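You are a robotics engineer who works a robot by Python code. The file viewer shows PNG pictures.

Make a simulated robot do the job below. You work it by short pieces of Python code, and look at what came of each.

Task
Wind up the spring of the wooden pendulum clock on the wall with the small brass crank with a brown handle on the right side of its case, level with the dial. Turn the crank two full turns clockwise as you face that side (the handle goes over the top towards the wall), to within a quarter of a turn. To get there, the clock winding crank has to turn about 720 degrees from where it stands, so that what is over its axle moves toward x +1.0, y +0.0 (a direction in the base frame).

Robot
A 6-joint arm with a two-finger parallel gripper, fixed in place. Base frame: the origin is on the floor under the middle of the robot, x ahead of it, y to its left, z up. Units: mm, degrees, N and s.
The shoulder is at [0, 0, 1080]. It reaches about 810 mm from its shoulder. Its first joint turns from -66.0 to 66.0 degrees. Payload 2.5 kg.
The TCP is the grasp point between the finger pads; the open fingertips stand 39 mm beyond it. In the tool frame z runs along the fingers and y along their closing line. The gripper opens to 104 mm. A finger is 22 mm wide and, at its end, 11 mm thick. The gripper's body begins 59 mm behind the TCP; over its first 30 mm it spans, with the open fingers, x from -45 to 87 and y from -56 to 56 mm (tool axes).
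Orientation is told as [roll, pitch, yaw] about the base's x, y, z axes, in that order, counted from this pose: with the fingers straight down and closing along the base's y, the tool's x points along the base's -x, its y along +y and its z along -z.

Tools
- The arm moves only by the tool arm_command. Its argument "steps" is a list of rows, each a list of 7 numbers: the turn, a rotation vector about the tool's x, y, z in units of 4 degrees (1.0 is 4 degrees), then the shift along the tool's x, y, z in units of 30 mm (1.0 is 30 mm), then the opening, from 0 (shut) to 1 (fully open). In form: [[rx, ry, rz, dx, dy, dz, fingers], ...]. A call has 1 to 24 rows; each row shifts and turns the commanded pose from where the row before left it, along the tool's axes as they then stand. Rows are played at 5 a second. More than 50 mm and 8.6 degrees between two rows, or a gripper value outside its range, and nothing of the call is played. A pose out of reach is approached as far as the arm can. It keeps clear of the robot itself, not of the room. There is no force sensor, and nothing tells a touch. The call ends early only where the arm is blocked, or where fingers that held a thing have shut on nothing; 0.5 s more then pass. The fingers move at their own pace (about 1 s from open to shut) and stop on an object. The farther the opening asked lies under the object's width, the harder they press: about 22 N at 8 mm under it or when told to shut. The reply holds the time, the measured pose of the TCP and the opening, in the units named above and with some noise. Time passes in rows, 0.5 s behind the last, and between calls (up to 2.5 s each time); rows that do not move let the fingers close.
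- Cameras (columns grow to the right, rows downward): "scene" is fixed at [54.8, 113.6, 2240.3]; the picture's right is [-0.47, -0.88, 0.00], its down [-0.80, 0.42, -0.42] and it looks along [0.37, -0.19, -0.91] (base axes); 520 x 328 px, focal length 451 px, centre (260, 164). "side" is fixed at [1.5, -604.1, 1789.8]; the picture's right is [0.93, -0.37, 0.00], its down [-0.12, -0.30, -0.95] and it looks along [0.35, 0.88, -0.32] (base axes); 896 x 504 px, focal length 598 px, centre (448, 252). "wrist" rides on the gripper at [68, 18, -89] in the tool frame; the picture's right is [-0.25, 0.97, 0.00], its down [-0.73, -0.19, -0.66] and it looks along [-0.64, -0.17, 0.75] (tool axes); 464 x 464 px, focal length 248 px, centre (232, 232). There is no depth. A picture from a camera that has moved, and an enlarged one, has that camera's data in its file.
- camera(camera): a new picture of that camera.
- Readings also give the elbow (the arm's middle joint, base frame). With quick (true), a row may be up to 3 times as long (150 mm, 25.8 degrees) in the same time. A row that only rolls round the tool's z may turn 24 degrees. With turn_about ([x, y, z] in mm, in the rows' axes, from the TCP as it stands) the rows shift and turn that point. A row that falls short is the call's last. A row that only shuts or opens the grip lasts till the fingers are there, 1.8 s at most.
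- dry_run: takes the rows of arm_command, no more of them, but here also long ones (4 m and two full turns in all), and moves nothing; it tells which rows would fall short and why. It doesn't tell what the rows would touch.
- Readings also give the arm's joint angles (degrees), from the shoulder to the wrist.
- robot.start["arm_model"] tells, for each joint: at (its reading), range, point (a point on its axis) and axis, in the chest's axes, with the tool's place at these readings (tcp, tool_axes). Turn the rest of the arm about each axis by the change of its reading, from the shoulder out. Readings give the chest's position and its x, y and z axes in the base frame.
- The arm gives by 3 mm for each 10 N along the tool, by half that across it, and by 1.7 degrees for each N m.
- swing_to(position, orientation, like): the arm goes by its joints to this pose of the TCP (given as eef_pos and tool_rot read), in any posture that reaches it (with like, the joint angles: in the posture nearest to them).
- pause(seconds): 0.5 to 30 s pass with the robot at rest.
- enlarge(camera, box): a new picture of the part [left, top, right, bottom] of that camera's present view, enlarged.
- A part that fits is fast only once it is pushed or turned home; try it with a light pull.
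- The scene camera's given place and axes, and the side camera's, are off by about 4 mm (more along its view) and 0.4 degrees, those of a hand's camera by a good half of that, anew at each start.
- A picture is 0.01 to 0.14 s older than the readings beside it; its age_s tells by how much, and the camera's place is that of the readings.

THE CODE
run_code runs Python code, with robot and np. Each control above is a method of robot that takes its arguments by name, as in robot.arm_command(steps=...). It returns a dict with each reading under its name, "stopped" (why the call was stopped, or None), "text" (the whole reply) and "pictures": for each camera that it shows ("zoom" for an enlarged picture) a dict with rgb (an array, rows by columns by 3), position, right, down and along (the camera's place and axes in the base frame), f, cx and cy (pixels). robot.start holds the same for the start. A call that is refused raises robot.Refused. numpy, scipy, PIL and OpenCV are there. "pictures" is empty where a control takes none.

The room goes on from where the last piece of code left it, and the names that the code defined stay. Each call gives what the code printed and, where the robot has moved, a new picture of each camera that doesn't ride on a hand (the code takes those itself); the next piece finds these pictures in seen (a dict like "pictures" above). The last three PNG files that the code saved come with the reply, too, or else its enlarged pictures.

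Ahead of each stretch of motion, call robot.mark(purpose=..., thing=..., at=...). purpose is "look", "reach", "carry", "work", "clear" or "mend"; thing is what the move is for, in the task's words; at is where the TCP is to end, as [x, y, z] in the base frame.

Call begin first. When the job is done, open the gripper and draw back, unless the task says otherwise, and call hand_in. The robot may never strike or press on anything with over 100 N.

Request:
begin()

```text
The code runs in /workdir/runs/start0.
t: 0.0
eef_pos: [241.7, 16.7, 1282.0]
tool_rot: [-0.1, 0.0, 0.0]
finger_gap: 104.1
joint angles: [-4.1, -7.6, 0.0, 86.3, -44.8, 126.6, -40.8]
elbow: [-16.1, 0.1, 1411.1]
chest position: [-0.2, 1.1, 1081.0]
chest axes: [[1.0, 0.0, 0.0], [0.0, 1.0, 0.0], [0.0, 0.0, 1.0]]
at 0 s; pictures: scene, side
```

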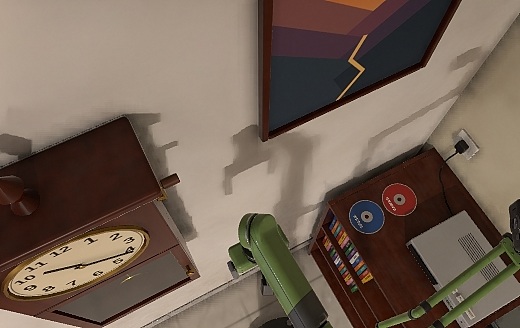

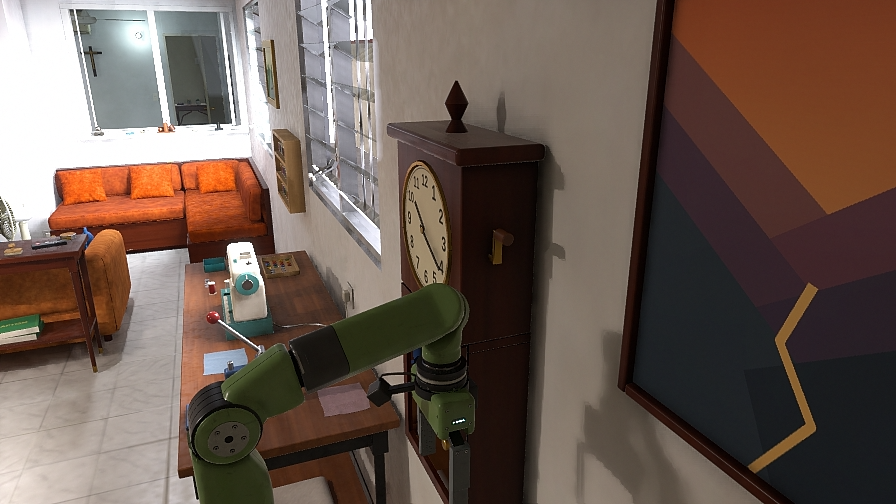

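```python
import pprint
from PIL import Image
s=robot.start
for k,v in s.items():
    if k!='pictures': print(k, v)
for k,p in s['pictures'].items():
    print(k,{a:b for a,b in p.items() if a!='rgb'})
z1=robot.enlarge(camera='scene',box=[140,160,200,210])['pictures']['zoom']
z2=robot.enlarge(camera='side',box=[465,210,545,280])['pictures']['zoom']
w=robot.camera(camera='wrist')['pictures']['wrist']
for n,z in (('z1',z1),('z2',z2),('w',w)):
    print(n,z['rgb'].shape,{a:b for a,b in z.items() if a!='rgb'})
    Image.fromarray(z['rgb']).save(n+'.png')
```

```text
stopped None
text t: 0.0
eef_pos: [241.7, 16.7, 1282.0]
tool_rot: [-0.1, 0.0, 0.0]
finger_gap: 104.1
joint angles: [-4.1, -7.6, 0.0, 86.3, -44.8, 126.6, -40.8]
elbow: [-16.1, 0.1, 1411.1]
chest position: [-0.2, 1.1, 1081.0]
chest axes: [[1.0, 0.0, 0.0], [0.0, 1.0, 0.0], [0.0, 0.0, 1.0]]
t 0.0
eef_pos [241.7, 16.7, 1282.0]
tool_rot [-0.1, 0.0, 0.0]
finger_gap 104.1
joint angles [-4.1, -7.6, 0.0, 86.3, -44.8, 126.6, -40.8]
elbow [-16.1, 0.1, 1411.1]
chest position [-0.2, 1.1, 1081.0]
chest axes [[1.0, 0.0, 0.0], [0.0, 1.0, 0.0], [0.0, 0.0, 1.0]]
arm_model {'at': [-4.07, -7.63, 0.0, 86.26, -44.83, 126.61, -40.76], 'range': [[-64.0, 64.0], [-84.0, 118.0], [0.0, 0.0], [2.0, 147.0], [-164.0, 164.0], [-164.0, 164.0], [-172.0, 172.0]], 'point': [[0.0, 0.0, -115.0], [0.0, 0.0, 0.0], [-13.1, -0.9, 98.1], [-16.6, -1.2, 330.7], [62.5, 4.4, 374.6], [242.0, 17.2, 410.7], [242.0, 17.2, 346.7]], 'axis': [[0.0, 0.0, -1.0], [-0.071, 0.9975, 0.0], [0.0, 0.0, 0.0], [-0.071, 0.9975, 0.0], [0.9779, 0.0696, 0.1971], [0.5656, 0.6559, -0.5], [0.0001, 0.0002, -1.0]], 'slides': [False, False, False, False, False, False, False], 'tcp': [242.0, 17.3, 202.3], 'tool_axes': [[-1.0, 0.0002, -0.0001], [0.0002, 1.0, 0.0002], [0.0001, 0.0002, -1.0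]]}
scene {'position': array([  54.8,  113.6, 2240.3]), 'right': array([-0.4668, -0.8843,  0.    ]), 'down': array([-0.8042,  0.4245, -0.416 ]), 'along': array([ 0.3679, -0.1942, -0.9094]), 'f': 450.6, 'cx': 260.0, 'cy': 164.0, 'age_s': 0.103}
wrist {'position': array([ 174.1,   36.4, 1371.5]), 'right': array([2.546e-01, 9.670e-01, 2.000e-04]), 'down': array([ 0.7296, -0.1922,  0.6563]), 'along': array([ 0.6346, -0.1669, -0.7545]), 'f': 248.1, 'cx': 232.0, 'cy': 232.0, 'age_s': 0.095}
side {'position': array([ 1.5000e+00, -6.0410e+02,  1.7898e+03]), 'right': array([ 0.9279, -0.3728,  0.    ]), 'down': array([-0.1192, -0.2966, -0.9475]), 'along': array([ 0.3532,  0.8792, -0.3196]), 'f': 597.9, 'cx': 448.0, 'cy': 252.0, 'age_s': 0.092}
z1 (328, 520, 3) {'position': array([  54.8,  113.6, 2240.3]), 'right': array([-0.4668, -0.8843,  0.    ]), 'down': array([-0.8042,  0.4245, -0.416 ]), 'along': array([ 0.3679, -0.1942, -0.9094]), 'f': 2955.8, 'cx': 850.4, 'cy': 26.2, 'age_s': 0.103}
z2 (504, 896, 3) {'position': array([ 1.5000e+00, -6.0410e+02,  1.7898e+03]), 'right': array([ 0.9279, -0.3728,  0.    ]), 'down': array([-0.1192, -0.2966, -0.9475]), 'along': array([ 0.3532,  0.8792, -0.3196]), 'f': 4304.8, 'cx': 37.6, 'cy': 302.4, 'age_s': 0.092}
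w (464, 464, 3) {'position': array([ 174.1,   36.4, 1371.5]), 'right': array([2.546e-01, 9.670e-01, 2.000e-04]), 'down': array([ 0.7296, -0.1922,  0.6563]), 'along': array([ 0.6346, -0.1669, -0.7545]), 'f': 248.1, 'cx': 232.0, 'cy': 232.0, 'age_s': 0.095}
at 0 s; pictures: z1.png, z2.png, w.png
```

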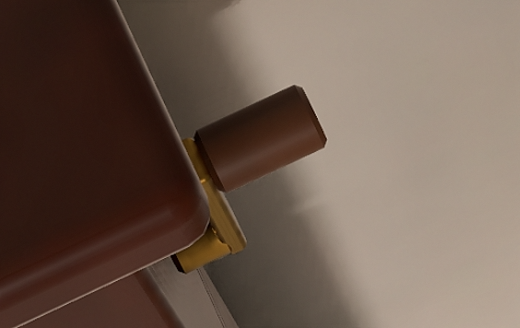

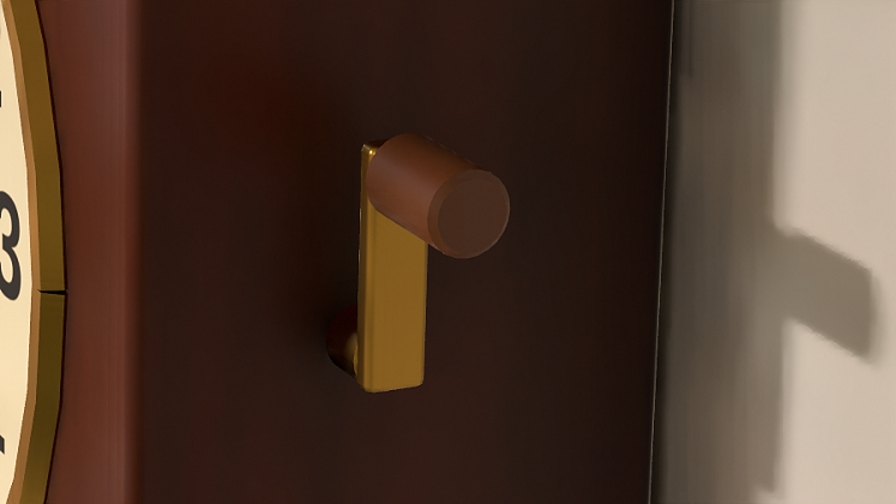

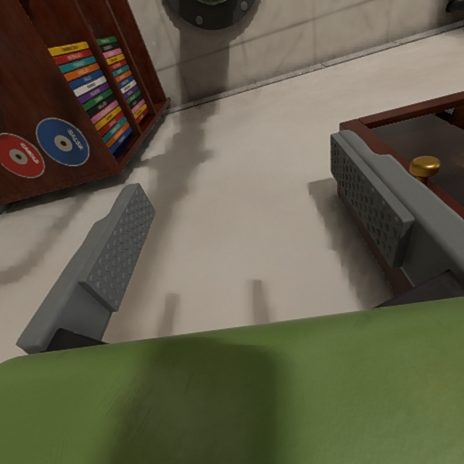

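```python
def ray(p,u,v):
    d=p['along']+p['right']*(u-p['cx'])/p['f']+p['down']*(v-p['cy'])/p['f']
    return np.array(p['position'],float),d/np.linalg.norm(d)
def tri(*obs):
    A=np.zeros((3,3));b=np.zeros(3);R=[]
    for p,u,v in obs:
        o,d=ray(p,u,v);M=np.eye(3)-np.outer(d,d);A+=M;b+=M@o;R.append((o,M))
    x=np.linalg.solve(A,b)
    return x.round(1),[round(float(np.linalg.norm(M@(x-o))),1) for o,M in R]
def proj(p,X):
    d=np.array(X,float)-p['position'];z=d@p['along']
    return np.stack([p['cx']+p['f']*(d@p['right'])/z,p['cy']+p['f']*(d@p['down'])/z],-1)
print('end',tri((z1,312,115),(z2,474,213)))
print('base',tri((z1,208,161),(z2,407,175)))
print('arm low outer',tri((z1,241,251),(z2,396,389)))
print('axle base',tri((z1,176,256),(z2,350,338)))
S=s['pictures']
print('top front corner',tri((S['scene'],162,195),(S['side'],458,155)))
print('top back corner',tri((S['scene'],127,116),(S['side'],543,148)))
z3=robot.enlarge(camera='scene',box=[60,100,260,328])['pictures']['zoom']
z4=robot.enlarge(camera='side',box=[370,100,600,504])['pictures']['zoom']
Image.fromarray(z3['rgb']).resize((1040,656),Image.LANCZOS).save('z3.png');Image.fromarray(z4['rgb']).save('z4.png')
```

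```text
end (array([ 377.1,   99. , 1541.7]), [2.5, 2.5])
base (array([ 377.4,  127.5, 1541.5]), [2.9, 2.9])
arm low outer (array([ 374.3,  129.7, 1494.7]), [0.2, 0.2])
axle base (array([ 374.9,  146.2, 1501.4]), [2.9, 2.9])
top front corner (array([ 311.5,  130.7, 1657.6]), [0.5, 0.5])
top back corner (array([ 445.1,  129.7, 1661.6]), [4.7, 4.7])
at 0 s; pictures: z3.png, z4.png
```

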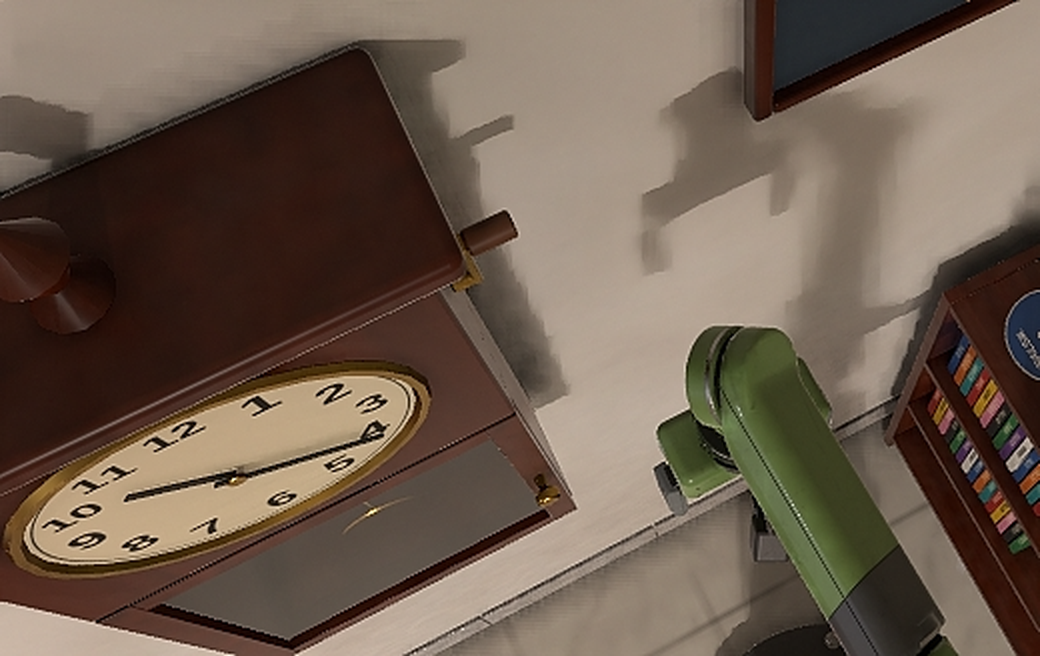

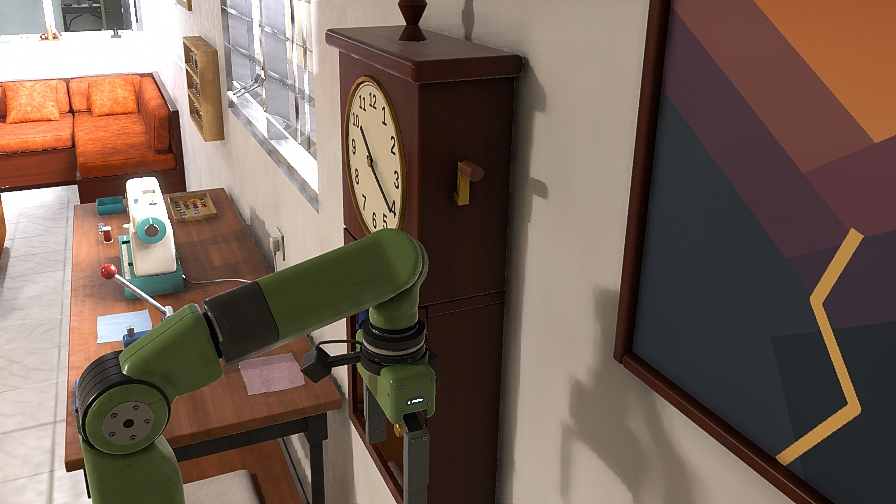

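```python
from scipy.spatial.transform import Rotation as Rot, Slerp
from scipy.optimize import least_squares
print('frame corner',tri((S['scene'],262,141),(S['side'],620,388)),tri((S['scene'],268,140),(S['side'],626,392)))
AM=s['arm_model'];chest=np.array([0,0,1080.])
R0=np.array([[-1,0,0],[0,1,0],[0,0,-1.]])
def Rof(rpy): return Rot.from_euler('xyz',rpy,degrees=True).as_matrix()@R0
def fk(q,full=False):
    R=np.eye(3);t=np.zeros(3);pts=[]
    for i in range(7):
        p=np.array(AM['point'][i]);a=np.array(AM['axis'][i])
        pts.append(R@p+t+chest)
        if np.linalg.norm(a)<.5: continue
        Ri=Rot.from_rotvec(a/np.linalg.norm(a)*np.radians(q[i]-AM['at'][i])).as_matrix()
        t=R@(p-Ri@p)+t;R=R@Ri
    P=R@np.array(AM['tcp'])+t+chest;RR=R@np.array(AM['tool_axes']).T
    return (P,RR,pts) if full else (P,RR)
def ik(P,R,q0):
    idx=[0,1,3,4,5,6]
    def f(x):
        q=np.zeros(7);q[idx]=x;p,r=fk(q)
        return np.r_[p-P,200*Rot.from_matrix(r@R.T).as_rotvec()]
    r=least_squares(f,np.array(q0)[idx]);q=np.zeros(7);q[idx]=r.x
    return q,np.linalg.norm(r.fun)
for a in (25,30,40):
    Rg=Rof([90,0,-a]);print(a,Rg.T.round(2))
    G=np.array([377,110,1541.])-28*Rg[:,2]
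    pre=G-60*Rg[:,2]
    q=np.array(s['joint angles']);P0=np.array(s['eef_pos'])
    sl=Slerp([0,1],Rot.from_matrix([Rof(s['tool_rot']),Rg]))
    for u in np.linspace(0,1,8):
        q,e=ik(P0+(pre-P0)*u,sl(u).as_matrix(),q);print(' ',round(u,2),q.round(0),round(e,2),fk(q,True)[2][5].round(0))
    for th in range(0,360,45):
        P=G+40*np.array([np.sin(np.radians(th)),0,np.cos(np.radians(th))-1])
        q,e=ik(P,Rg,q);print('  th',th,q.round(0),round(e,2),fk(q,True)[2][5].round(0))
```

```text
frame corner (array([ 435.7,  -92.5, 1401.8]), [3.2, 3.2]) (array([ 432.9, -105. , 1403.4]), [1.5, 1.5])
25 [[-0.91  0.42  0.  ]
 [ 0.    0.    1.  ]
 [ 0.42  0.91 -0.  ]]
  0.0 [ -4.  -8.   0.  86. -45. 127. -41.] 0.0 [ 242.   17. 1490.]
  0.14 [  6.  -5.   0.  77. -37. 135. -50.] 0.0 [ 245.  -26. 1522.]
  0.29 [ 15.  -2.   0.  68. -29. 144. -56.] 0.0 [ 246.  -67. 1544.]
  0.43 [ 23.   2.   0.  61. -20. 151. -58.] 0.0 [ 246. -102. 1556.]
  0.57 [ 28.   5.   0.  57.  -5. 151. -51.] 0.0 [ 246. -131. 1559.]
  0.71 [ 31.   6.   0.  55.  15. 144. -39.] 0.0 [ 246. -150. 1557.]
  0.86 [ 33.   7.   0.  57.  34. 132. -27.] 0.0 [ 248. -160. 1550.]
  1.0 [ 32.   6.   0.  60.  53. 119. -16.] 0.0 [ 252. -159. 1541.]
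  th 0 [ 21.   6.   0.  60.  56. 104.  -8.] 0.0 [ 277. -104. 1541.]
  th 45 [ 19.  10.   0.  57.  56. 102.  -9.] 0.0 [ 305. -104. 1529.]
  th 90 [ 18.  10.   0.  65.  57. 100. -15.] 0.0 [ 317. -104. 1501.]
  th 135 [ 19.   6.   0.  76.  58. 101. -23.] 0.0 [ 305. -104. 1473.]
  th 180 [ 21.   0.   0.  85.  57. 103. -27.] 0.0 [ 277. -104. 1461.]
  th 225 [ 23.  -4.   0.  86.  56. 106. -26.] 0.0 [ 249. -104. 1473.]
  th 270 [ 24.  -4.   0.  81.  55. 108. -21.] 0.0 [ 237. -104. 1501.]
  th 315 [ 23.  -0.   0.  70.  55. 107. -14.] 0.0 [ 249. -104. 1529.]
30 [[-0.87  0.5   0.  ]
 [ 0.    0.    1.  ]
 [ 0.5   0.87 -0.  ]]
  0.0 [ -4.  -8.   0.  86. -45. 127. -41.] 0.0 [ 242.   17. 1490.]
  0.14 [  6.  -6.   0.  77. -36. 134. -48.] 0.0 [ 241.  -25. 1522.]
  0.29 [ 15.  -3.   0.  69. -27. 141. -53.] 0.0 [ 239.  -65. 1543.]
  0.43 [ 23.  -0.   0.  64. -16. 146. -53.] 0.0 [ 236.  -99. 1555.]
  0.57 [ 28.   2.   0.  60.  -1. 145. -46.] 0.0 [ 232. -125. 1559.]
  0.71 [ 32.   3.   0.  60.  18. 137. -35.] 0.0 [ 229. -143. 1556.]
  0.86 [ 33.   2.   0.  62.  37. 126. -24.] 0.0 [ 228. -150. 1550.]
  1.0 [ 33.   1.   0.  66.  54. 113. -14.] 0.0 [ 229. -147. 1541.]
  th 0 [20.  2.  0. 65. 57. 97. -6.] 0.0 [ 259.  -95. 1541.]
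  th 45 [18.  6.  0. 63. 57. 95. -7.] 0.0 [ 287.  -95. 1529.]
  th 90 [ 18.   6.   0.  70.  59.  93. -13.] 0.0 [ 299.  -95. 1501.]
  th 135 [ 18.   2.   0.  80.  60.  94. -20.] 0.0 [ 287.  -95. 1473.]
  th 180 [ 20.  -3.   0.  88.  60.  96. -24.] 0.0 [ 259.  -95. 1461.]
  th 225 [ 22.  -7.   0.  90.  59.  99. -23.] 0.0 [ 231.  -95. 1473.]
  th 270 [ 23.  -8.   0.  84.  57. 101. -17.] 0.0 [ 219.  -95. 1501.]
  th 315 [ 22.  -4.   0.  74.  57. 100. -10.] 0.0 [ 231.  -95. 1529.]
40 [[-0.77  0.64  0.  ]
 [ 0.    0.    1.  ]
 [ 0.64  0.77 -0.  ]]
  0.0 [ -4.  -8.   0.  86. -45. 127. -41.] 0.0 [ 242.   17. 1490.]
  0.14 [  6.  -7.   0.  78. -35. 131. -45.] 0.0 [ 235.  -23. 1522.]
  0.29 [ 15.  -5.   0.  72. -24. 136. -47.] 0.0 [ 226.  -59. 1543.]
  0.43 [ 22.  -4.   0.  68. -11. 137. -44.] 0.0 [ 216.  -89. 1555.]
  0.57 [ 28.  -4.   0.  67.   6. 133. -37.] 0.0 [ 205. -111. 1558.]
  0.71 [ 32.  -4.   0.  68.  23. 125. -27.] 0.0 [ 196. -124. 1555.]
  0.86 [ 34.  -6.   0.  71.  40. 114. -17.] 0.0 [ 190. -126. 1549.]
  1.0 [ 32.  -8.   0.  75.  56. 100.  -7.] 0.0 [ 186. -117. 1541.]
  th 0 [18. -5.  0. 72. 57. 82.  1.] 0.0 [ 225.  -71. 1541.]
  th 45 [16. -1.  0. 71. 59. 80. -1.] 0.0 [ 253.  -71. 1529.]
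  th 90 [15. -2.  0. 78. 62. 78. -7.] 0.0 [ 265.  -71. 1501.]
  th 135 [ 16.  -5.   0.  88.  65.  78. -14.] 0.0 [ 253.  -71. 1473.]
  th 180 [ 18. -10.   0.  95.  65.  80. -17.] 0.0 [ 225.  -71. 1461.]
  th 225 [ 20. -14.   0.  96.  63.  83. -15.] 0.0 [ 197.  -71. 1473.]
  th 270 [ 21. -14.   0.  90.  60.  85.  -9.] 0.0 [ 185.  -71. 1501.]
  th 315 [ 20. -11.   0.  80.  58.  84.  -3.] 0.0 [ 197.  -71. 1529.]
at 0 s; pictures: none, as the robot has not moved
```

```python
cmdP=np.array([241.9,17.2,1282.2]);cmdR=Rof([0,0,0])
def rows_for(poses,P=None,R=None):
    P=cmdP.copy() if P is None else P;R=cmdR.copy() if R is None else R;rows=[]
    for p,r,g in poses:
        rv=np.degrees(Rot.from_matrix(R.T@r).as_rotvec())/4;d=R.T@(p-P)/30
        rows.append([*map(float,rv),*map(float,d),float(g)]);P,R=np.array(p,float),r
    return rows,P,R
def go(poses):
    global cmdP,cmdR
    rows,P,R=rows_for(poses)
    r=robot.arm_command(steps=rows);cmdP,cmdR=P,R
    print(r['text']);print('stopped',r['stopped'],'cmd',cmdP.round(1),'err',(np.array(r['eef_pos'])-cmdP).round(1),list(r['pictures']))
    return r
Rg=Rof([90,0,-30]);G=np.array([377,110,1541.])-28*Rg[:,2];pre=G-50*Rg[:,2]
sl=Slerp([0,1],Rot.from_matrix([cmdR,Rg]))
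v=np.array([.35,.7]+[1]*10+[.7,.35]);us=np.cumsum(v)/v.sum();us[-1]=1
poses=[(cmdP+(pre-cmdP)*u,sl(u).as_matrix(),1-0.55*u) for u in us]
rows,_,_=rows_for(poses);print(max(np.linalg.norm(r[:3])*4 for r in rows))
d=robot.dry_run(steps=rows);print(d['text'])
robot.mark(purpose='reach',thing='brown handle of the clock winding crank',at=[float(x) for x in G.round(0)])
r=go(poses)
w1=robot.camera(camera='wrist')['pictures']['wrist']
Image.fromarray(w1['rgb']).resize((928,928),Image.LANCZOS).save('w1.png')
print(proj(w1,[[377,99,1541.6],[377,128,1541.6],[375,146,1501]]))
```

```text
7.755451712087464
every row is in reach
t: 3.5
eef_pos: [337.6, 43.3, 1541.9]
tool_rot: [90.3, 0.3, -30.0]
finger_gap: 46.2
joint angles: [30.5, 1.0, 0.0, 66.0, 54.8, 110.0, -12.3]
elbow: [28.5, -16.0, 1409.4]
joints allow a turn about the tool's z of: [180.0, -160.0]
chest position: [-0.2, 1.1, 1081.0]
chest axes: [[1.0, 0.0, 0.0], [0.0, 1.0, 0.0], [0.0, 0.0, 1.0]]
stopped None cmd [ 338.    42.5 1541. ] err [-0.4  0.8  0.9] []
[[234.93652464 165.52249793]
 [229.54617481 131.62588655]
 [174.75210559 125.02021514]]
at 4 s; pictures: scene, side, w1.png
```

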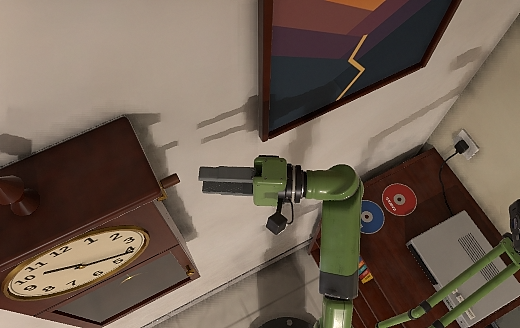

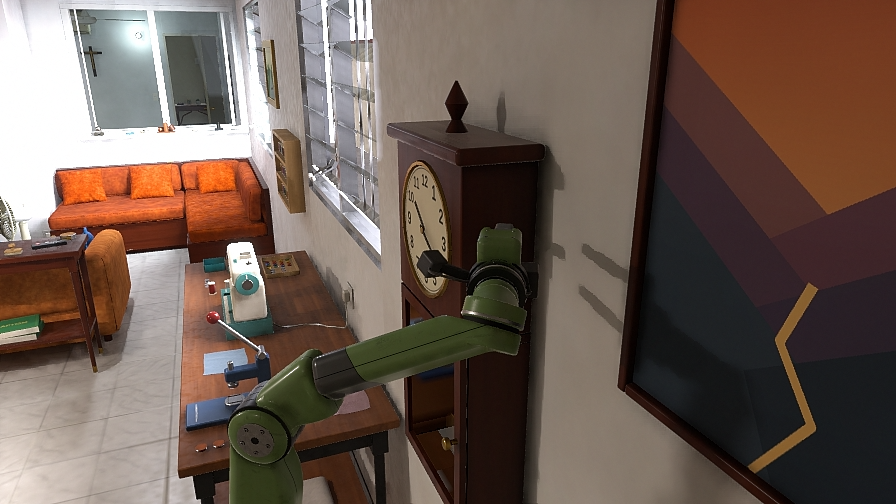

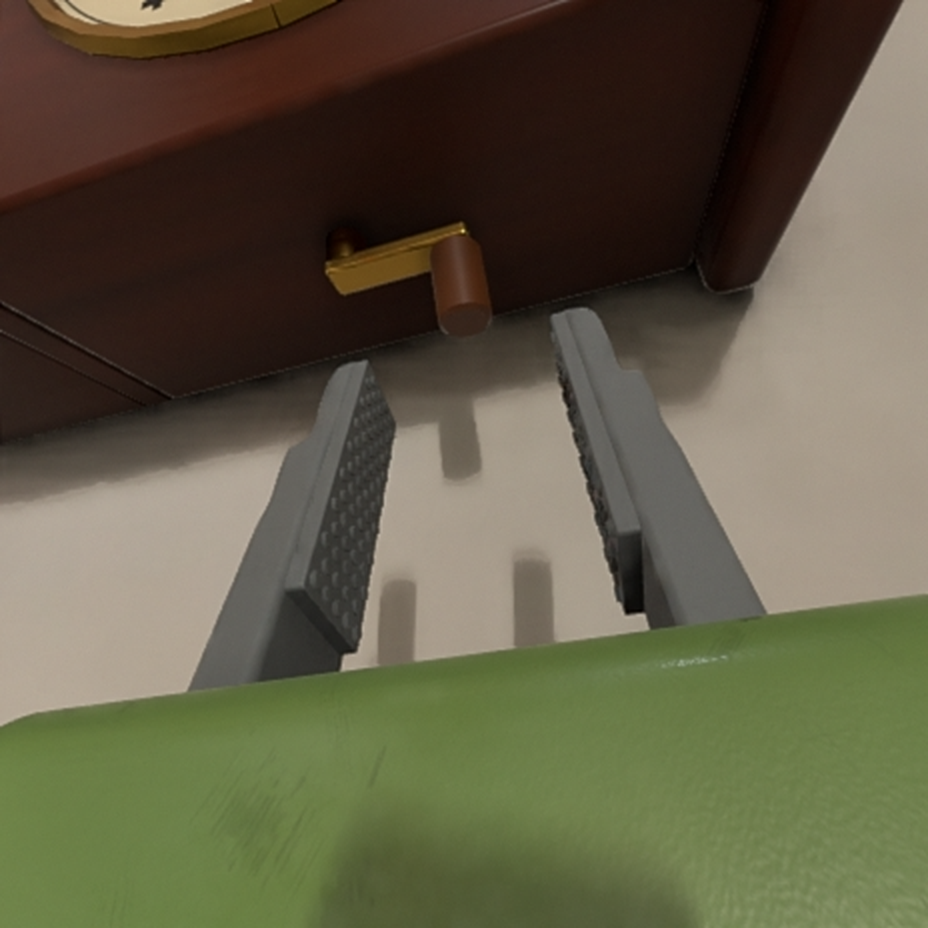

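```python
r_pre=r
z5=robot.enlarge(camera='wrist',box=[150,85,260,195])['pictures']['zoom']
z6=robot.enlarge(camera='scene',box=[150,145,260,215])['pictures']['zoom']
Image.fromarray(z5['rgb']).resize((928,928),Image.LANCZOS).save('z5.png')
Image.fromarray(z6['rgb']).resize((1040,656),Image.LANCZOS).save('z6.png')
Image.fromarray(z1['rgb']).resize((1040,656),Image.LANCZOS).save('z1.png')
Pm=np.array(r['eef_pos']);Rm=Rof(r['tool_rot'])
for t in ([11,23.1,39],[-11,23.1,39],[11,-23.1,39],[-11,-23.1,39],[11,34,39],[-11,34,39]):
    X=Pm+Rm@np.array(t);print(t,X.round(1),(2*proj(z6,X)).round(0),(2*proj(w1,X)).round(0))
```

```text
[11, 23.1, 39] [ 347.6   82.4 1565.3] [402. 364.] [541. 301.]
[-11, 23.1, 39] [ 366.7   71.4 1565.1] [415. 248.] [552. 371.]
[11, -23.1, 39] [ 347.5   82.7 1519.1] [435. 461.] [378. 341.]
[-11, -23.1, 39] [ 366.6   71.7 1518.9] [447. 349.] [404. 404.]
[11, 34, 39] [ 347.6   82.3 1576.2] [394. 340.] [582. 291.]
[-11, 34, 39] [ 366.7   71.3 1576. ] [407. 222.] [590. 363.]
at 4 s; pictures: z5.png, z6.png, z1.png
```

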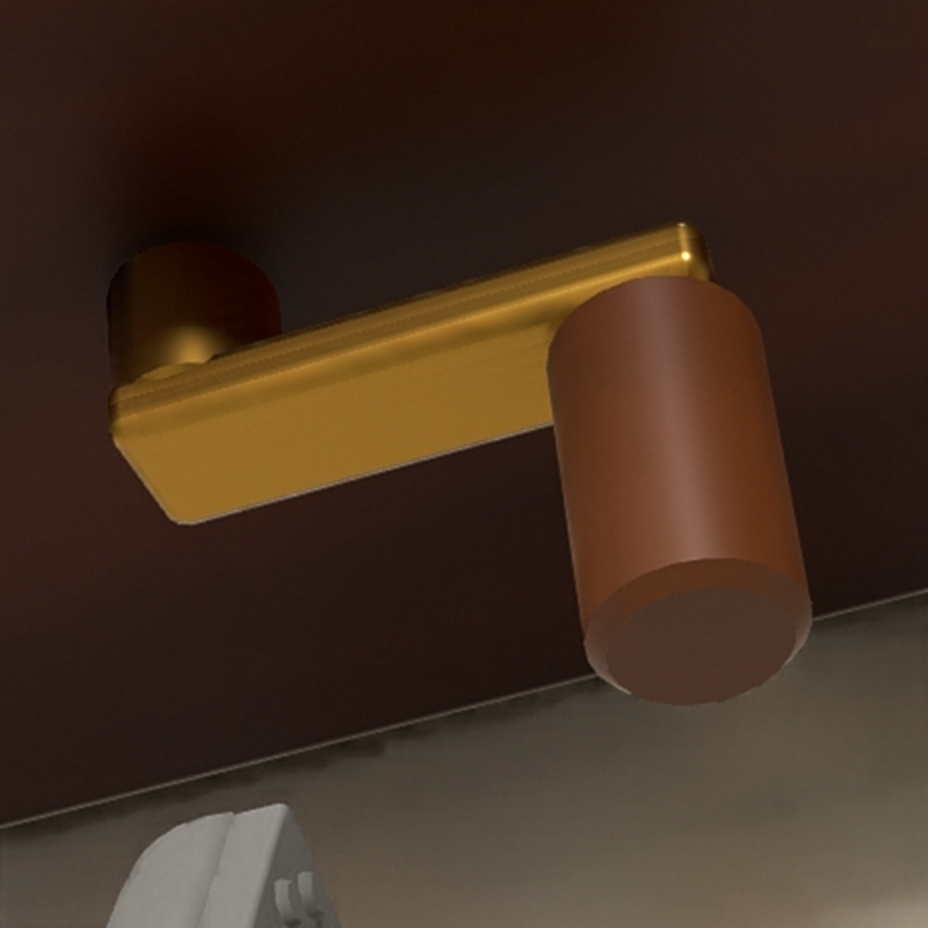

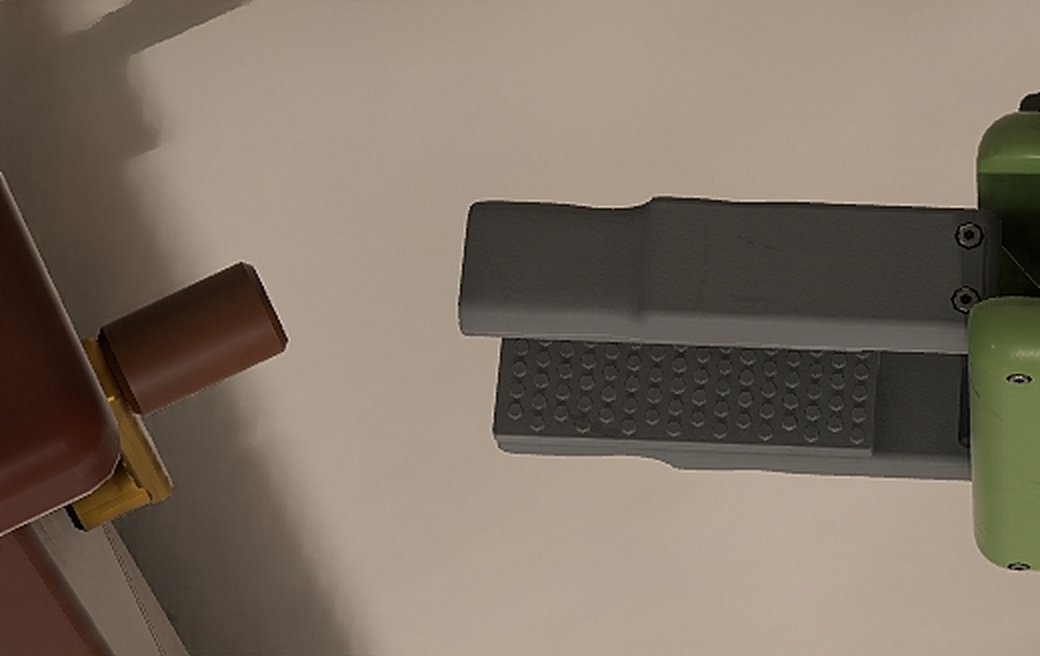

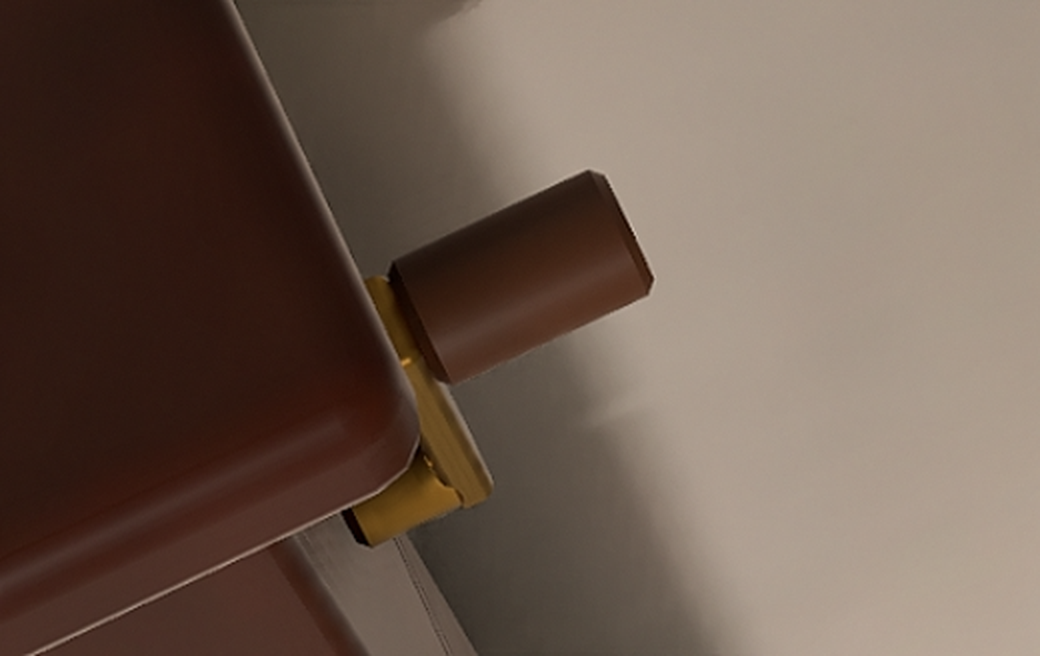

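```python
def toolplane(p,u,v,ax,val,Pm=Pm,Rm=Rm):
    o,d=ray(p,u,v);o=Rm.T@(o-Pm);d=Rm.T@d
    return (o+d*(val-o[ax])/d[ax]).round(1)
for n,u,v,x in (('low tip near',368,361,11),('low tip far',396,428,-11),('low rear near',301,588,11),('low rear far',357,651,-11),('up tip near',552,315,11),('up rear near',617,534,11),('up rear far',624,613,-11)):
    print(n,toolplane(w1,u/2,v/2,0,x))
for n,u,v,y in (('low tip near',494,436,-25),('low rear near',872,448,-25),('up tip near',460,334,25),('up tip far top',470,202,33)):
    print(n,toolplane(z6,u/2,v/2,1,y))
print('end',tri((z5,702/2,645/2),(z2,474,213)),tri((z5,702/2,645/2),(z1,314,114)))
print('arm low near outer',tri((z5,113/2,436/2),(z2,369,392)),tri((z5,113/2,436/2),(z1,246,248)))
print('arm low far outer',tri((z5,180/2,526/2),(z2,424,385)))
print('arm top near outer',tri((z5,692/2,260/2),(z2,372,151)),tri((z5,692/2,260/2),(z1,211,178)))
```

```text
low tip near [ 11.  -24.5  28.4]
low tip far [-11.  -24.3  27. ]
low rear near [ 11.  -24.4 -43.2]
low rear far [-11.  -24.3 -42.3]
up tip near [11.  24.8 29.6]
up rear near [ 11.   24.6 -42.6]
up rear far [-11.   24.8 -41.9]
low tip near [  5. -25.  29.]
low rear near [  4.6 -25.  -40.3]
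up tip near [ 5.8 25.  29.3]
up tip far top [-15.6  33.   28.7]
end (array([ 375.6,  101.3, 1540.7]), [0.5, 0.5]) (array([ 377.7,   99.7, 1541.8]), [2.8, 2.8])
arm low near outer (array([ 370.3,  133.4, 1493.5]), [0.1, 0.1]) (array([ 371.3,  130.2, 1495.2]), [3.2, 3.2])
arm low far outer (array([ 382.4,  132.9, 1493.7]), [0.2, 0.2])
arm top near outer (array([ 368.7,  132.6, 1545.5]), [0.8, 0.8]) (array([ 370.3,  130. , 1547.2]), [3.6, 3.6])
at 4 s; pictures: none, as the robot has not moved
```

```python
def plane(p,u,v,ax,val):
    o,d=ray(p,u,v);return (o+d*(val-o[ax])/d[ax]).round(1)
for n,u,v in (('axle base',195,305),('handle base',655,348),('handle ring',698,630),('handle end',702,645)):
    print(n,plane(z5,u/2,v/2,0,375.8))
for n,u,v in (('case/wall a',0,826),('case/wall b',928,590)):
    print(n,plane(z5,u/2,v/2,1,151))
for n,u,v in (('front edge a',0,210),('front edge b',560,10)):
    print(n,plane(w1,u/2,v/2,1,151))
for n,u,v in (('l top',369,200),('l bot',367,385),('r top',428,245),('r bot',424,382)):
    print(n,plane(z2,u,v,1,132.8))
for n,u,v in (('far edge low',195,523),('far edge up',550,428),('near low',125,430),('near up',680,258)):
    print(n,plane(z5,u/2,v/2,1,132.8))
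P0=np.array(s['eef_pos']);R00=Rof(s['tool_rot'])
print('open tips',toolplane(w,139,183,0,11,P0,R00),toolplane(w,155,210,0,-11,P0,R00),toolplane(w,331,135,0,11,P0,R00))
import cv2
def overlay(p,name,H,A,sc=2):
    im=cv2.resize(p['rgb'],None,fx=sc,fy=sc,interpolation=cv2.INTER_CUBIC)
    im=(255*(im/255.)**0.6).astype(np.uint8)
    t=np.linspace(0,2*np.pi,60)
    for c,rad,y in ((H,8,102.8),(H,8,130),(A,7,151),(A,7,137)):
        X=np.stack([c[0]+rad*np.cos(t),y+0*t,c[1]+rad*np.sin(t)],-1)
        cv2.polylines(im,[(proj(p,X)*sc).round().astype(np.int32)],True,(0,255,0),1)
    Image.fromarray(im).save(name)
overlay(z5,'o1.png',(375.6,1540.3),(376.2,1500.3));overlay(z2,'o2.png',(375.6,1540.3),(376.2,1500.3),1)
```

```text
axle base [ 375.8  151.  1499.6]
handle base [ 375.8  132.1 1541. ]
handle ring [ 375.8  103.2 1540.9]
handle end [ 375.8  101.7 1541. ]
case/wall a [ 445.9  151.  1439.3]
case/wall b [ 445.2  151.  1559.8]
front edge a [ 324.7  151.  1402.4]
front edge b [ 323.2  151.  1584.8]
l top [ 368.8  132.8 1534.5]
l bot [ 369.4  132.8 1495.2]
r top [ 382.3  132.8 1523.5]
r bot [ 382.4  132.8 1494.1]
far edge low [ 382.4  132.8 1495.4]
far edge up [ 382.6  132.8 1529.7]
near low [ 369.3  132.8 1495.1]
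near up [ 367.7  132.8 1545.2]
open tips [ 11.  -50.6  37.3] [-11.  -52.3  40.7] [11.  56.7 37.3]
at 4 s; pictures: o1.png, o2.png
```

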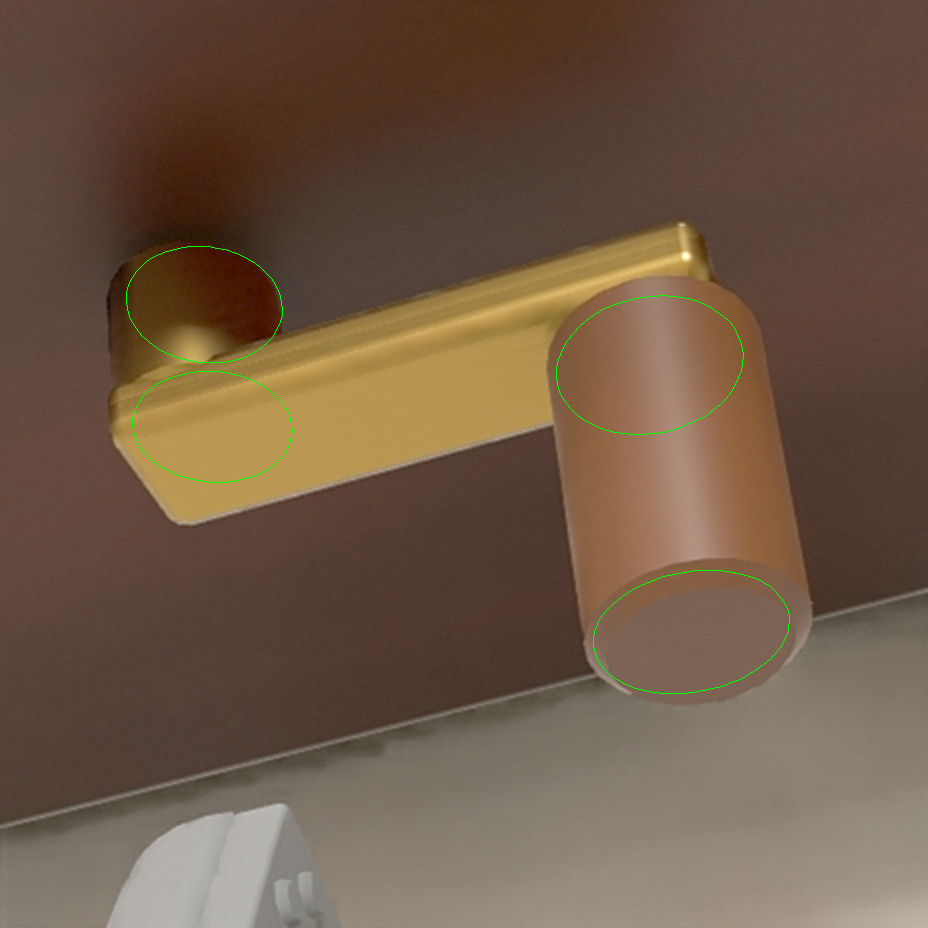

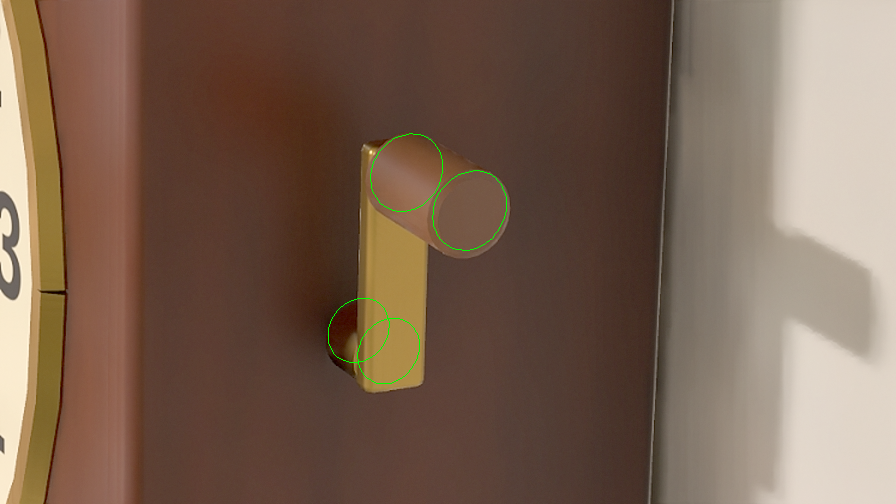

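```python
print('open rear',toolplane(w,80,280,0,11,P0,R00),toolplane(w,115,311,0,-11,P0,R00))
G=np.array([368.2,99.5,1540.4])
robot.mark(purpose='reach',thing='brown handle of the clock winding crank',at=[float(x) for x in G])
us=[.2,.5,.78,.94,1]
r=go([(cmdP+(G-cmdP)*u,Rg,0.45-0.13*u) for u in us])
r_in=r
w2=robot.camera(camera='wrist')['pictures']['wrist']
z7=robot.enlarge(camera='wrist',box=[130,130,300,300])['pictures']['zoom']
z8=robot.enlarge(camera='scene',box=[140,150,230,210])['pictures']['zoom']
Image.fromarray(z8['rgb']).resize((1040,656),Image.LANCZOS).save('z8.png')
def overlay(p,name,H,A,sc=2):
    im=cv2.resize(p['rgb'],None,fx=sc,fy=sc,interpolation=cv2.INTER_CUBIC)
    im=(255*(im/255.)**0.7).astype(np.uint8)
    t=np.linspace(0,2*np.pi,60)
    for c,rad,y in ((H,9,103.2),(H,9,131.5),(A,7.5,151),(A,7.5,137)):
        X=np.stack([c[0]+rad*np.cos(t),y+0*t,c[1]+rad*np.sin(t)],-1)
        cv2.polylines(im,[(proj(p,X)*sc).round().astype(np.int32)],True,(0,255,0),1)
    Image.fromarray(im).save(name)
overlay(z7,'o1.png',(375.8,1540.9),(375.8,1499.6))
```

```text
open rear [ 11.  -53.1 -32.1] [-11.  -52.4 -32. ]
t: 5.0
eef_pos: [368.7, 101.2, 1539.4]
tool_rot: [90.0, 0.1, -29.8]
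finger_gap: 33.2
joint angles: [16.9, 2.0, 0.0, 64.8, 57.0, 93.3, -4.1]
elbow: [37.6, -12.6, 1407.6]
joints allow a turn about the tool's z of: [170.0, -160.0]
chest position: [-0.2, 1.1, 1081.0]
chest axes: [[1.0, 0.0, 0.0], [0.0, 1.0, 0.0], [0.0, 0.0, 1.0]]
stopped None cmd [ 368.2   99.5 1540.4] err [ 0.5  1.7 -1. ] []
at 5 s; pictures: scene, side, z8.png, o1.png
```

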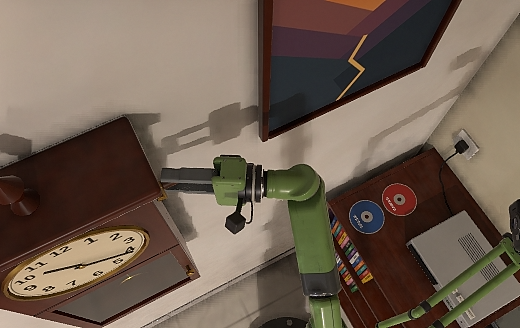

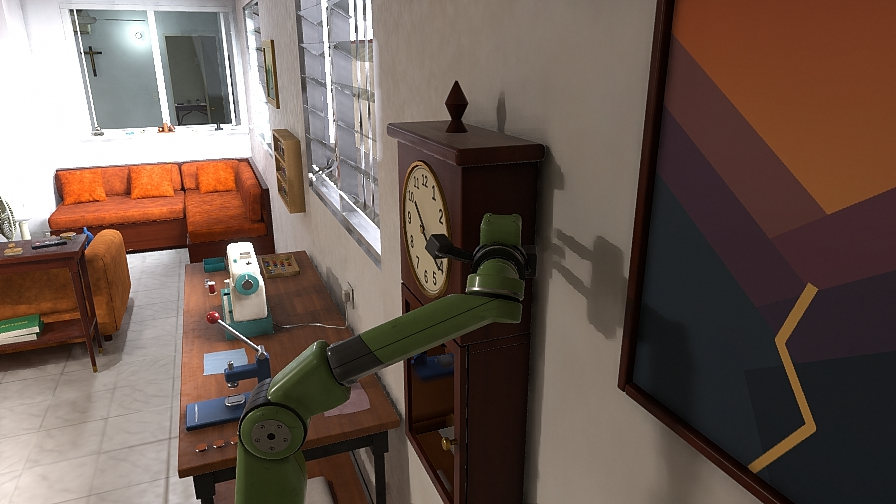

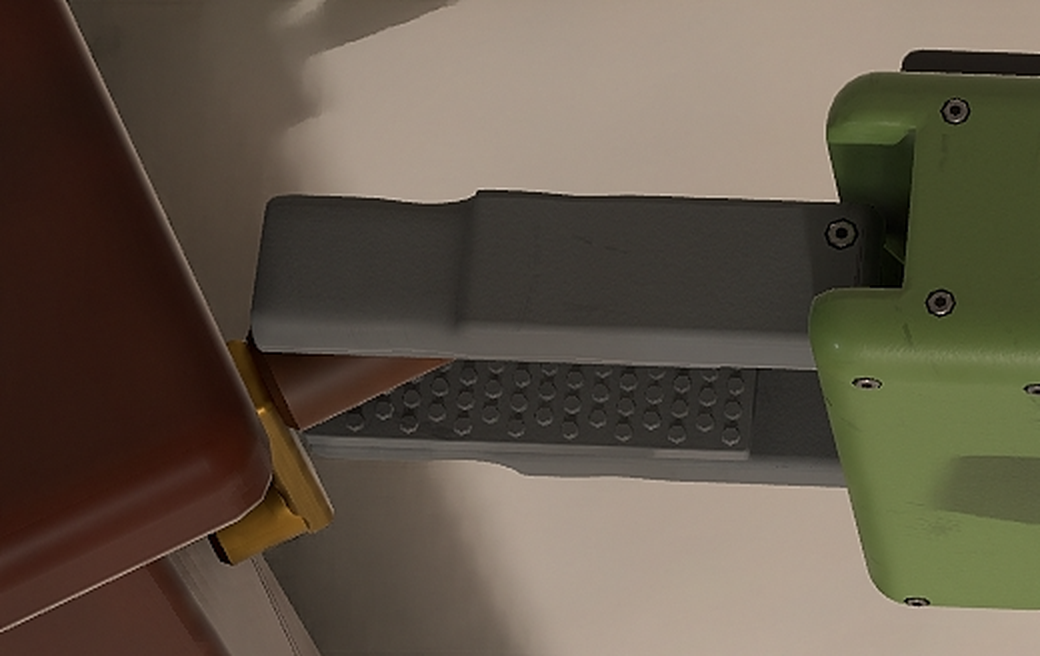

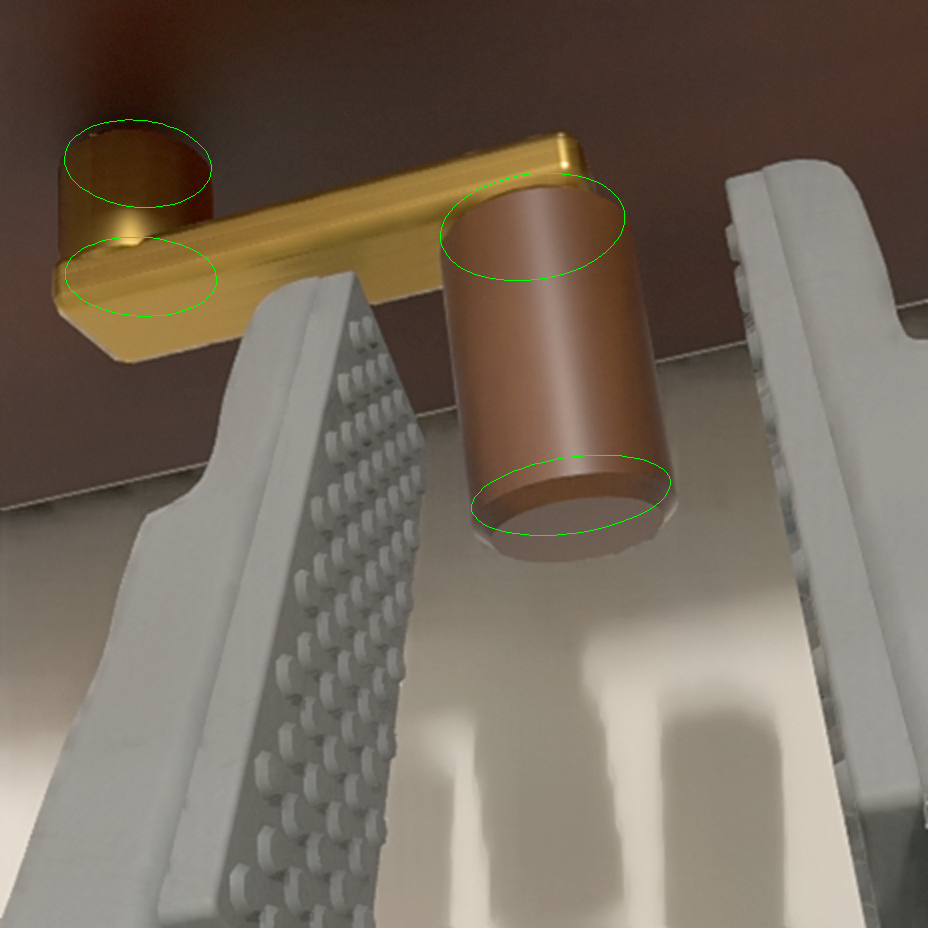

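```python
print('end',tri((z5,702/2,645/2),(z7,576/2,529/2)),tri((z5,702/2,645/2),(z7,576/2,529/2),(z2,474,213)))
print('axle base',tri((z5,195/2,305/2),(z7,136/2,172/2)))
print('top glint',tri((z5,686/2,257/2),(z7,565/2,165/2)))
print('low near',tri((z5,113/2,436/2),(z7,56/2,304/2)))
print('low far',tri((z5,184/2,525/2),(z7,126/2,362/2)))
Pi=np.array(r_in['eef_pos']);Ri=Rof(r_in['tool_rot'])
t=toolplane(z7,354/2,272/2,0,11,Pi,Ri);print('tip',t,Pi+Ri@t)
print(w2['position'],z7['position'],w1['position'],z5['position'])
# scene camera, offset by what the fingers show
for u,v,y in ((306,437,-17.6),(256,350,17.6)):
    print(toolplane(z8,u/2,v/2,1,y,Pi,Ri))
print('handle end in scene',plane(z1,314,114,2,1540.7), 'tool', Ri.T@(plane(z1,314,114,2,1540.7)-Pi))
```

```text
end (array([ 371.1,   98.3, 1541.7]), [0.0, 0.0]) (array([ 374.8,  100.1, 1541. ]), [0.7, 0.4, 0.5])
axle base (array([ 372.6,  147.6, 1500.9]), [0.1, 0.1])
top glint (array([ 365.3,  130.3, 1546.2]), [0.2, 0.2])
low near (array([ 367.2,  130.4, 1495. ]), [0.1, 0.1])
low far (array([ 378.5,  129.4, 1496.1]), [0.0, 0.0])
tip [ 11.  -15.7  25.8] [ 371.95274454  129.06867185 1523.71922252]
[ 264.3   57.2 1559.1] [ 264.3   57.2 1559.1] [2.336e+02 1.000e-01 1.559e+03] [2.336e+02 1.000e-01 1.559e+03]
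[  4.4 -17.6  25.9]
[ 4.2 17.6 26.7]
handle end in scene [ 380.2   97.6 1540.7] tool [-11.76612212   1.32053776   2.59124492]
at 5 s; pictures: none, as the robot has not moved
```

```python
RAD=41.0;C=np.array([368.6,99.3,1540.9-RAD])
def cp(th): return C+RAD*np.array([np.sin(np.radians(th)),0,np.cos(np.radians(th))])
def look(name):
    z=robot.enlarge(camera='wrist',box=[130,100,350,320])['pictures']['zoom']
    Image.fromarray(z['rgb']).resize((696,696),Image.LANCZOS).save(name);return z
r=go([(cmdP.copy(),Rg,0.0)])
k0=look('k0.png')
if 12<r['finger_gap']<22:
    robot.mark(purpose='work',thing='clock winding crank',at=[float(x) for x in cp(720).round(1)])
    ths=[6,18]+list(np.linspace(33,180,11))
    r=go([(cp(t),Rg,0.0) for t in ths])
    k1=look('k1.png')
```

```text
t: 6.4
eef_pos: [368.1, 100.9, 1541.7]
tool_rot: [89.9, 0.2, -29.8]
finger_gap: 18.1
joint angles: [16.9, 2.0, 0.0, 64.9, 56.9, 93.3, -4.1]
elbow: [37.6, -12.6, 1407.6]
joints allow a turn about the tool's z of: [170.0, -160.0]
chest position: [-0.1, 1.2, 1081.0]
chest axes: [[1.0, 0.0, -0.0001], [0.0, 1.0, -0.0001], [0.0001, 0.0001, 1.0]]
stopped None cmd [ 368.2   99.5 1540.4] err [-0.1  1.4  1.3] []
t: 9.4
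eef_pos: [369.8, 99.9, 1459.0]
tool_rot: [90.0, 0.1, -30.0]
finger_gap: 17.3
joint angles: [17.0, -3.0, 0.0, 88.2, 61.4, 91.9, -22.2]
elbow: [9.2, -3.6, 1413.3]
joints allow a turn about the tool's z of: [190.0, -150.0]
chest position: [-0.1, 1.1, 1081.0]
chest axes: [[1.0, 0.0, -0.0001], [0.0, 1.0, 0.0], [0.0001, 0.0, 1.0]]
stopped None cmd [ 368.6   99.3 1458.9] err [1.2 0.6 0.1] []
at 9 s; pictures: scene, side, k0.png, k1.png
```

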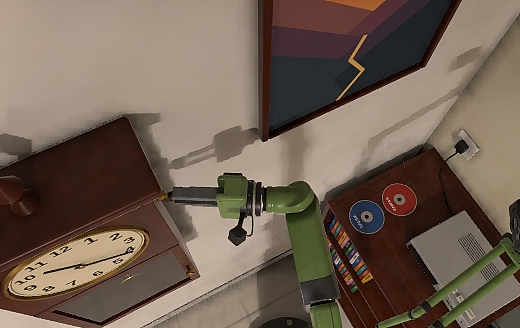

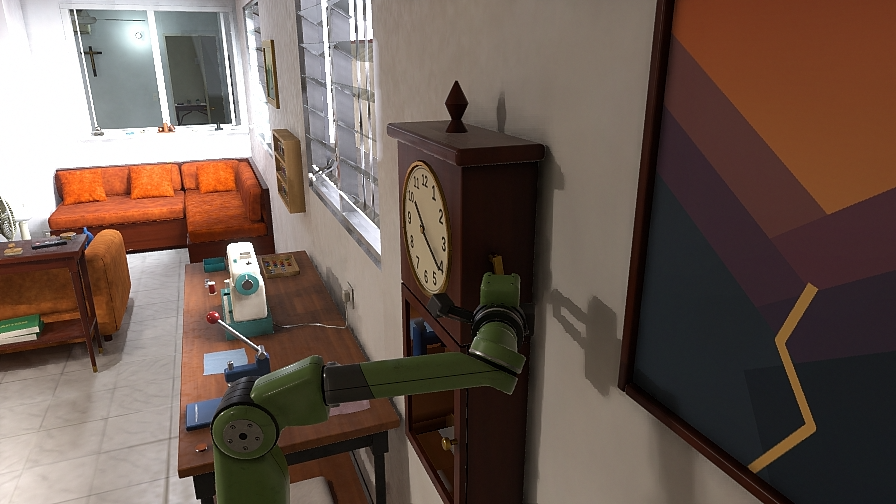

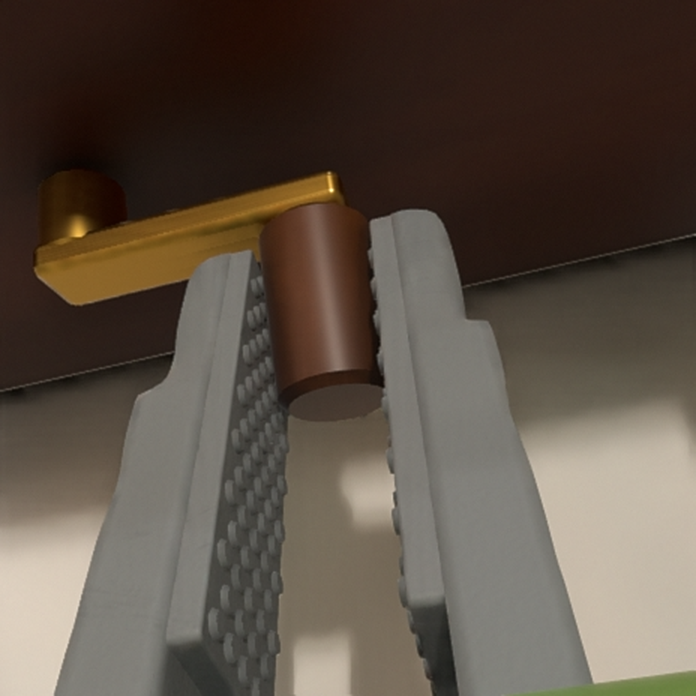

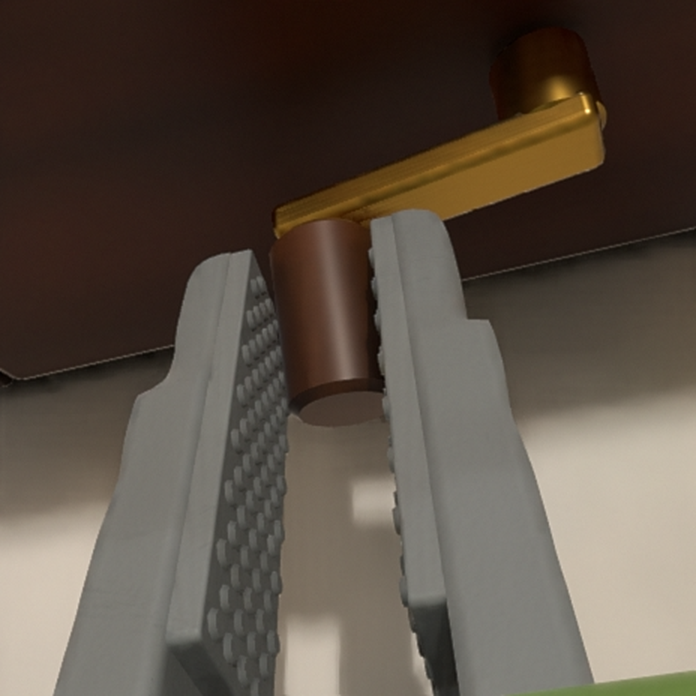

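```python
r_half=r
for rr in (r_pre,r_in,r_half):
    p,R_=fk(rr['joint angles']);print(p.round(1),rr['eef_pos'])
print('k0 end',plane(k0,336/1.5,402/1.5,2,1540.9),plane(k0,336/1.5,402/1.5,1,100.4))
print('k1 end',plane(k1,344/1.5,409/1.5,1,100.4))
for k,pts in ((k0,((331,190),(36,268),(76,305))),(k1,((590,113),(277,228),(603,163)))):
    print([plane(k,u/1.5,v/1.5,1,131.8) for u,v in pts])
za=robot.enlarge(camera='wrist',box=[195,160,275,240])['pictures']['zoom']
zb=robot.enlarge(camera='side',box=[465,235,535,295])['pictures']['zoom']
zc=robot.enlarge(camera='scene',box=[145,170,215,220])['pictures']['zoom']
Image.fromarray((255*(za['rgb']/255.)**.6).astype(np.uint8)).resize((928,928),Image.LANCZOS).save('za.png')
Image.fromarray(zb['rgb']).save('zb.png');Image.fromarray(zc['rgb']).resize((1040,656),Image.LANCZOS).save('zc.png')
```

```text
[ 337.8   42.9 1540.8] [337.6, 43.3, 1541.9]
[ 368.1  100.5 1540.8] [368.7, 101.2, 1539.4]
[ 369.2   99.4 1460.4] [369.8, 99.9, 1459.0]
k0 end [ 371.1   98.3 1540.9] [ 376.5  100.4 1540. ]
k1 end [ 384.4  100.4 1462.2]
[array([ 368.1,  131.8, 1545.3]), array([ 369.3,  131.8, 1494.2]), array([ 383.2,  131.8, 1493.7])]
[array([ 366.8,  131.8, 1507.2]), array([ 376.6,  131.8, 1456.5]), array([ 380.3,  131.8, 1510.5])]
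at 9 s; pictures: za.png, zb.png, zc.png
```

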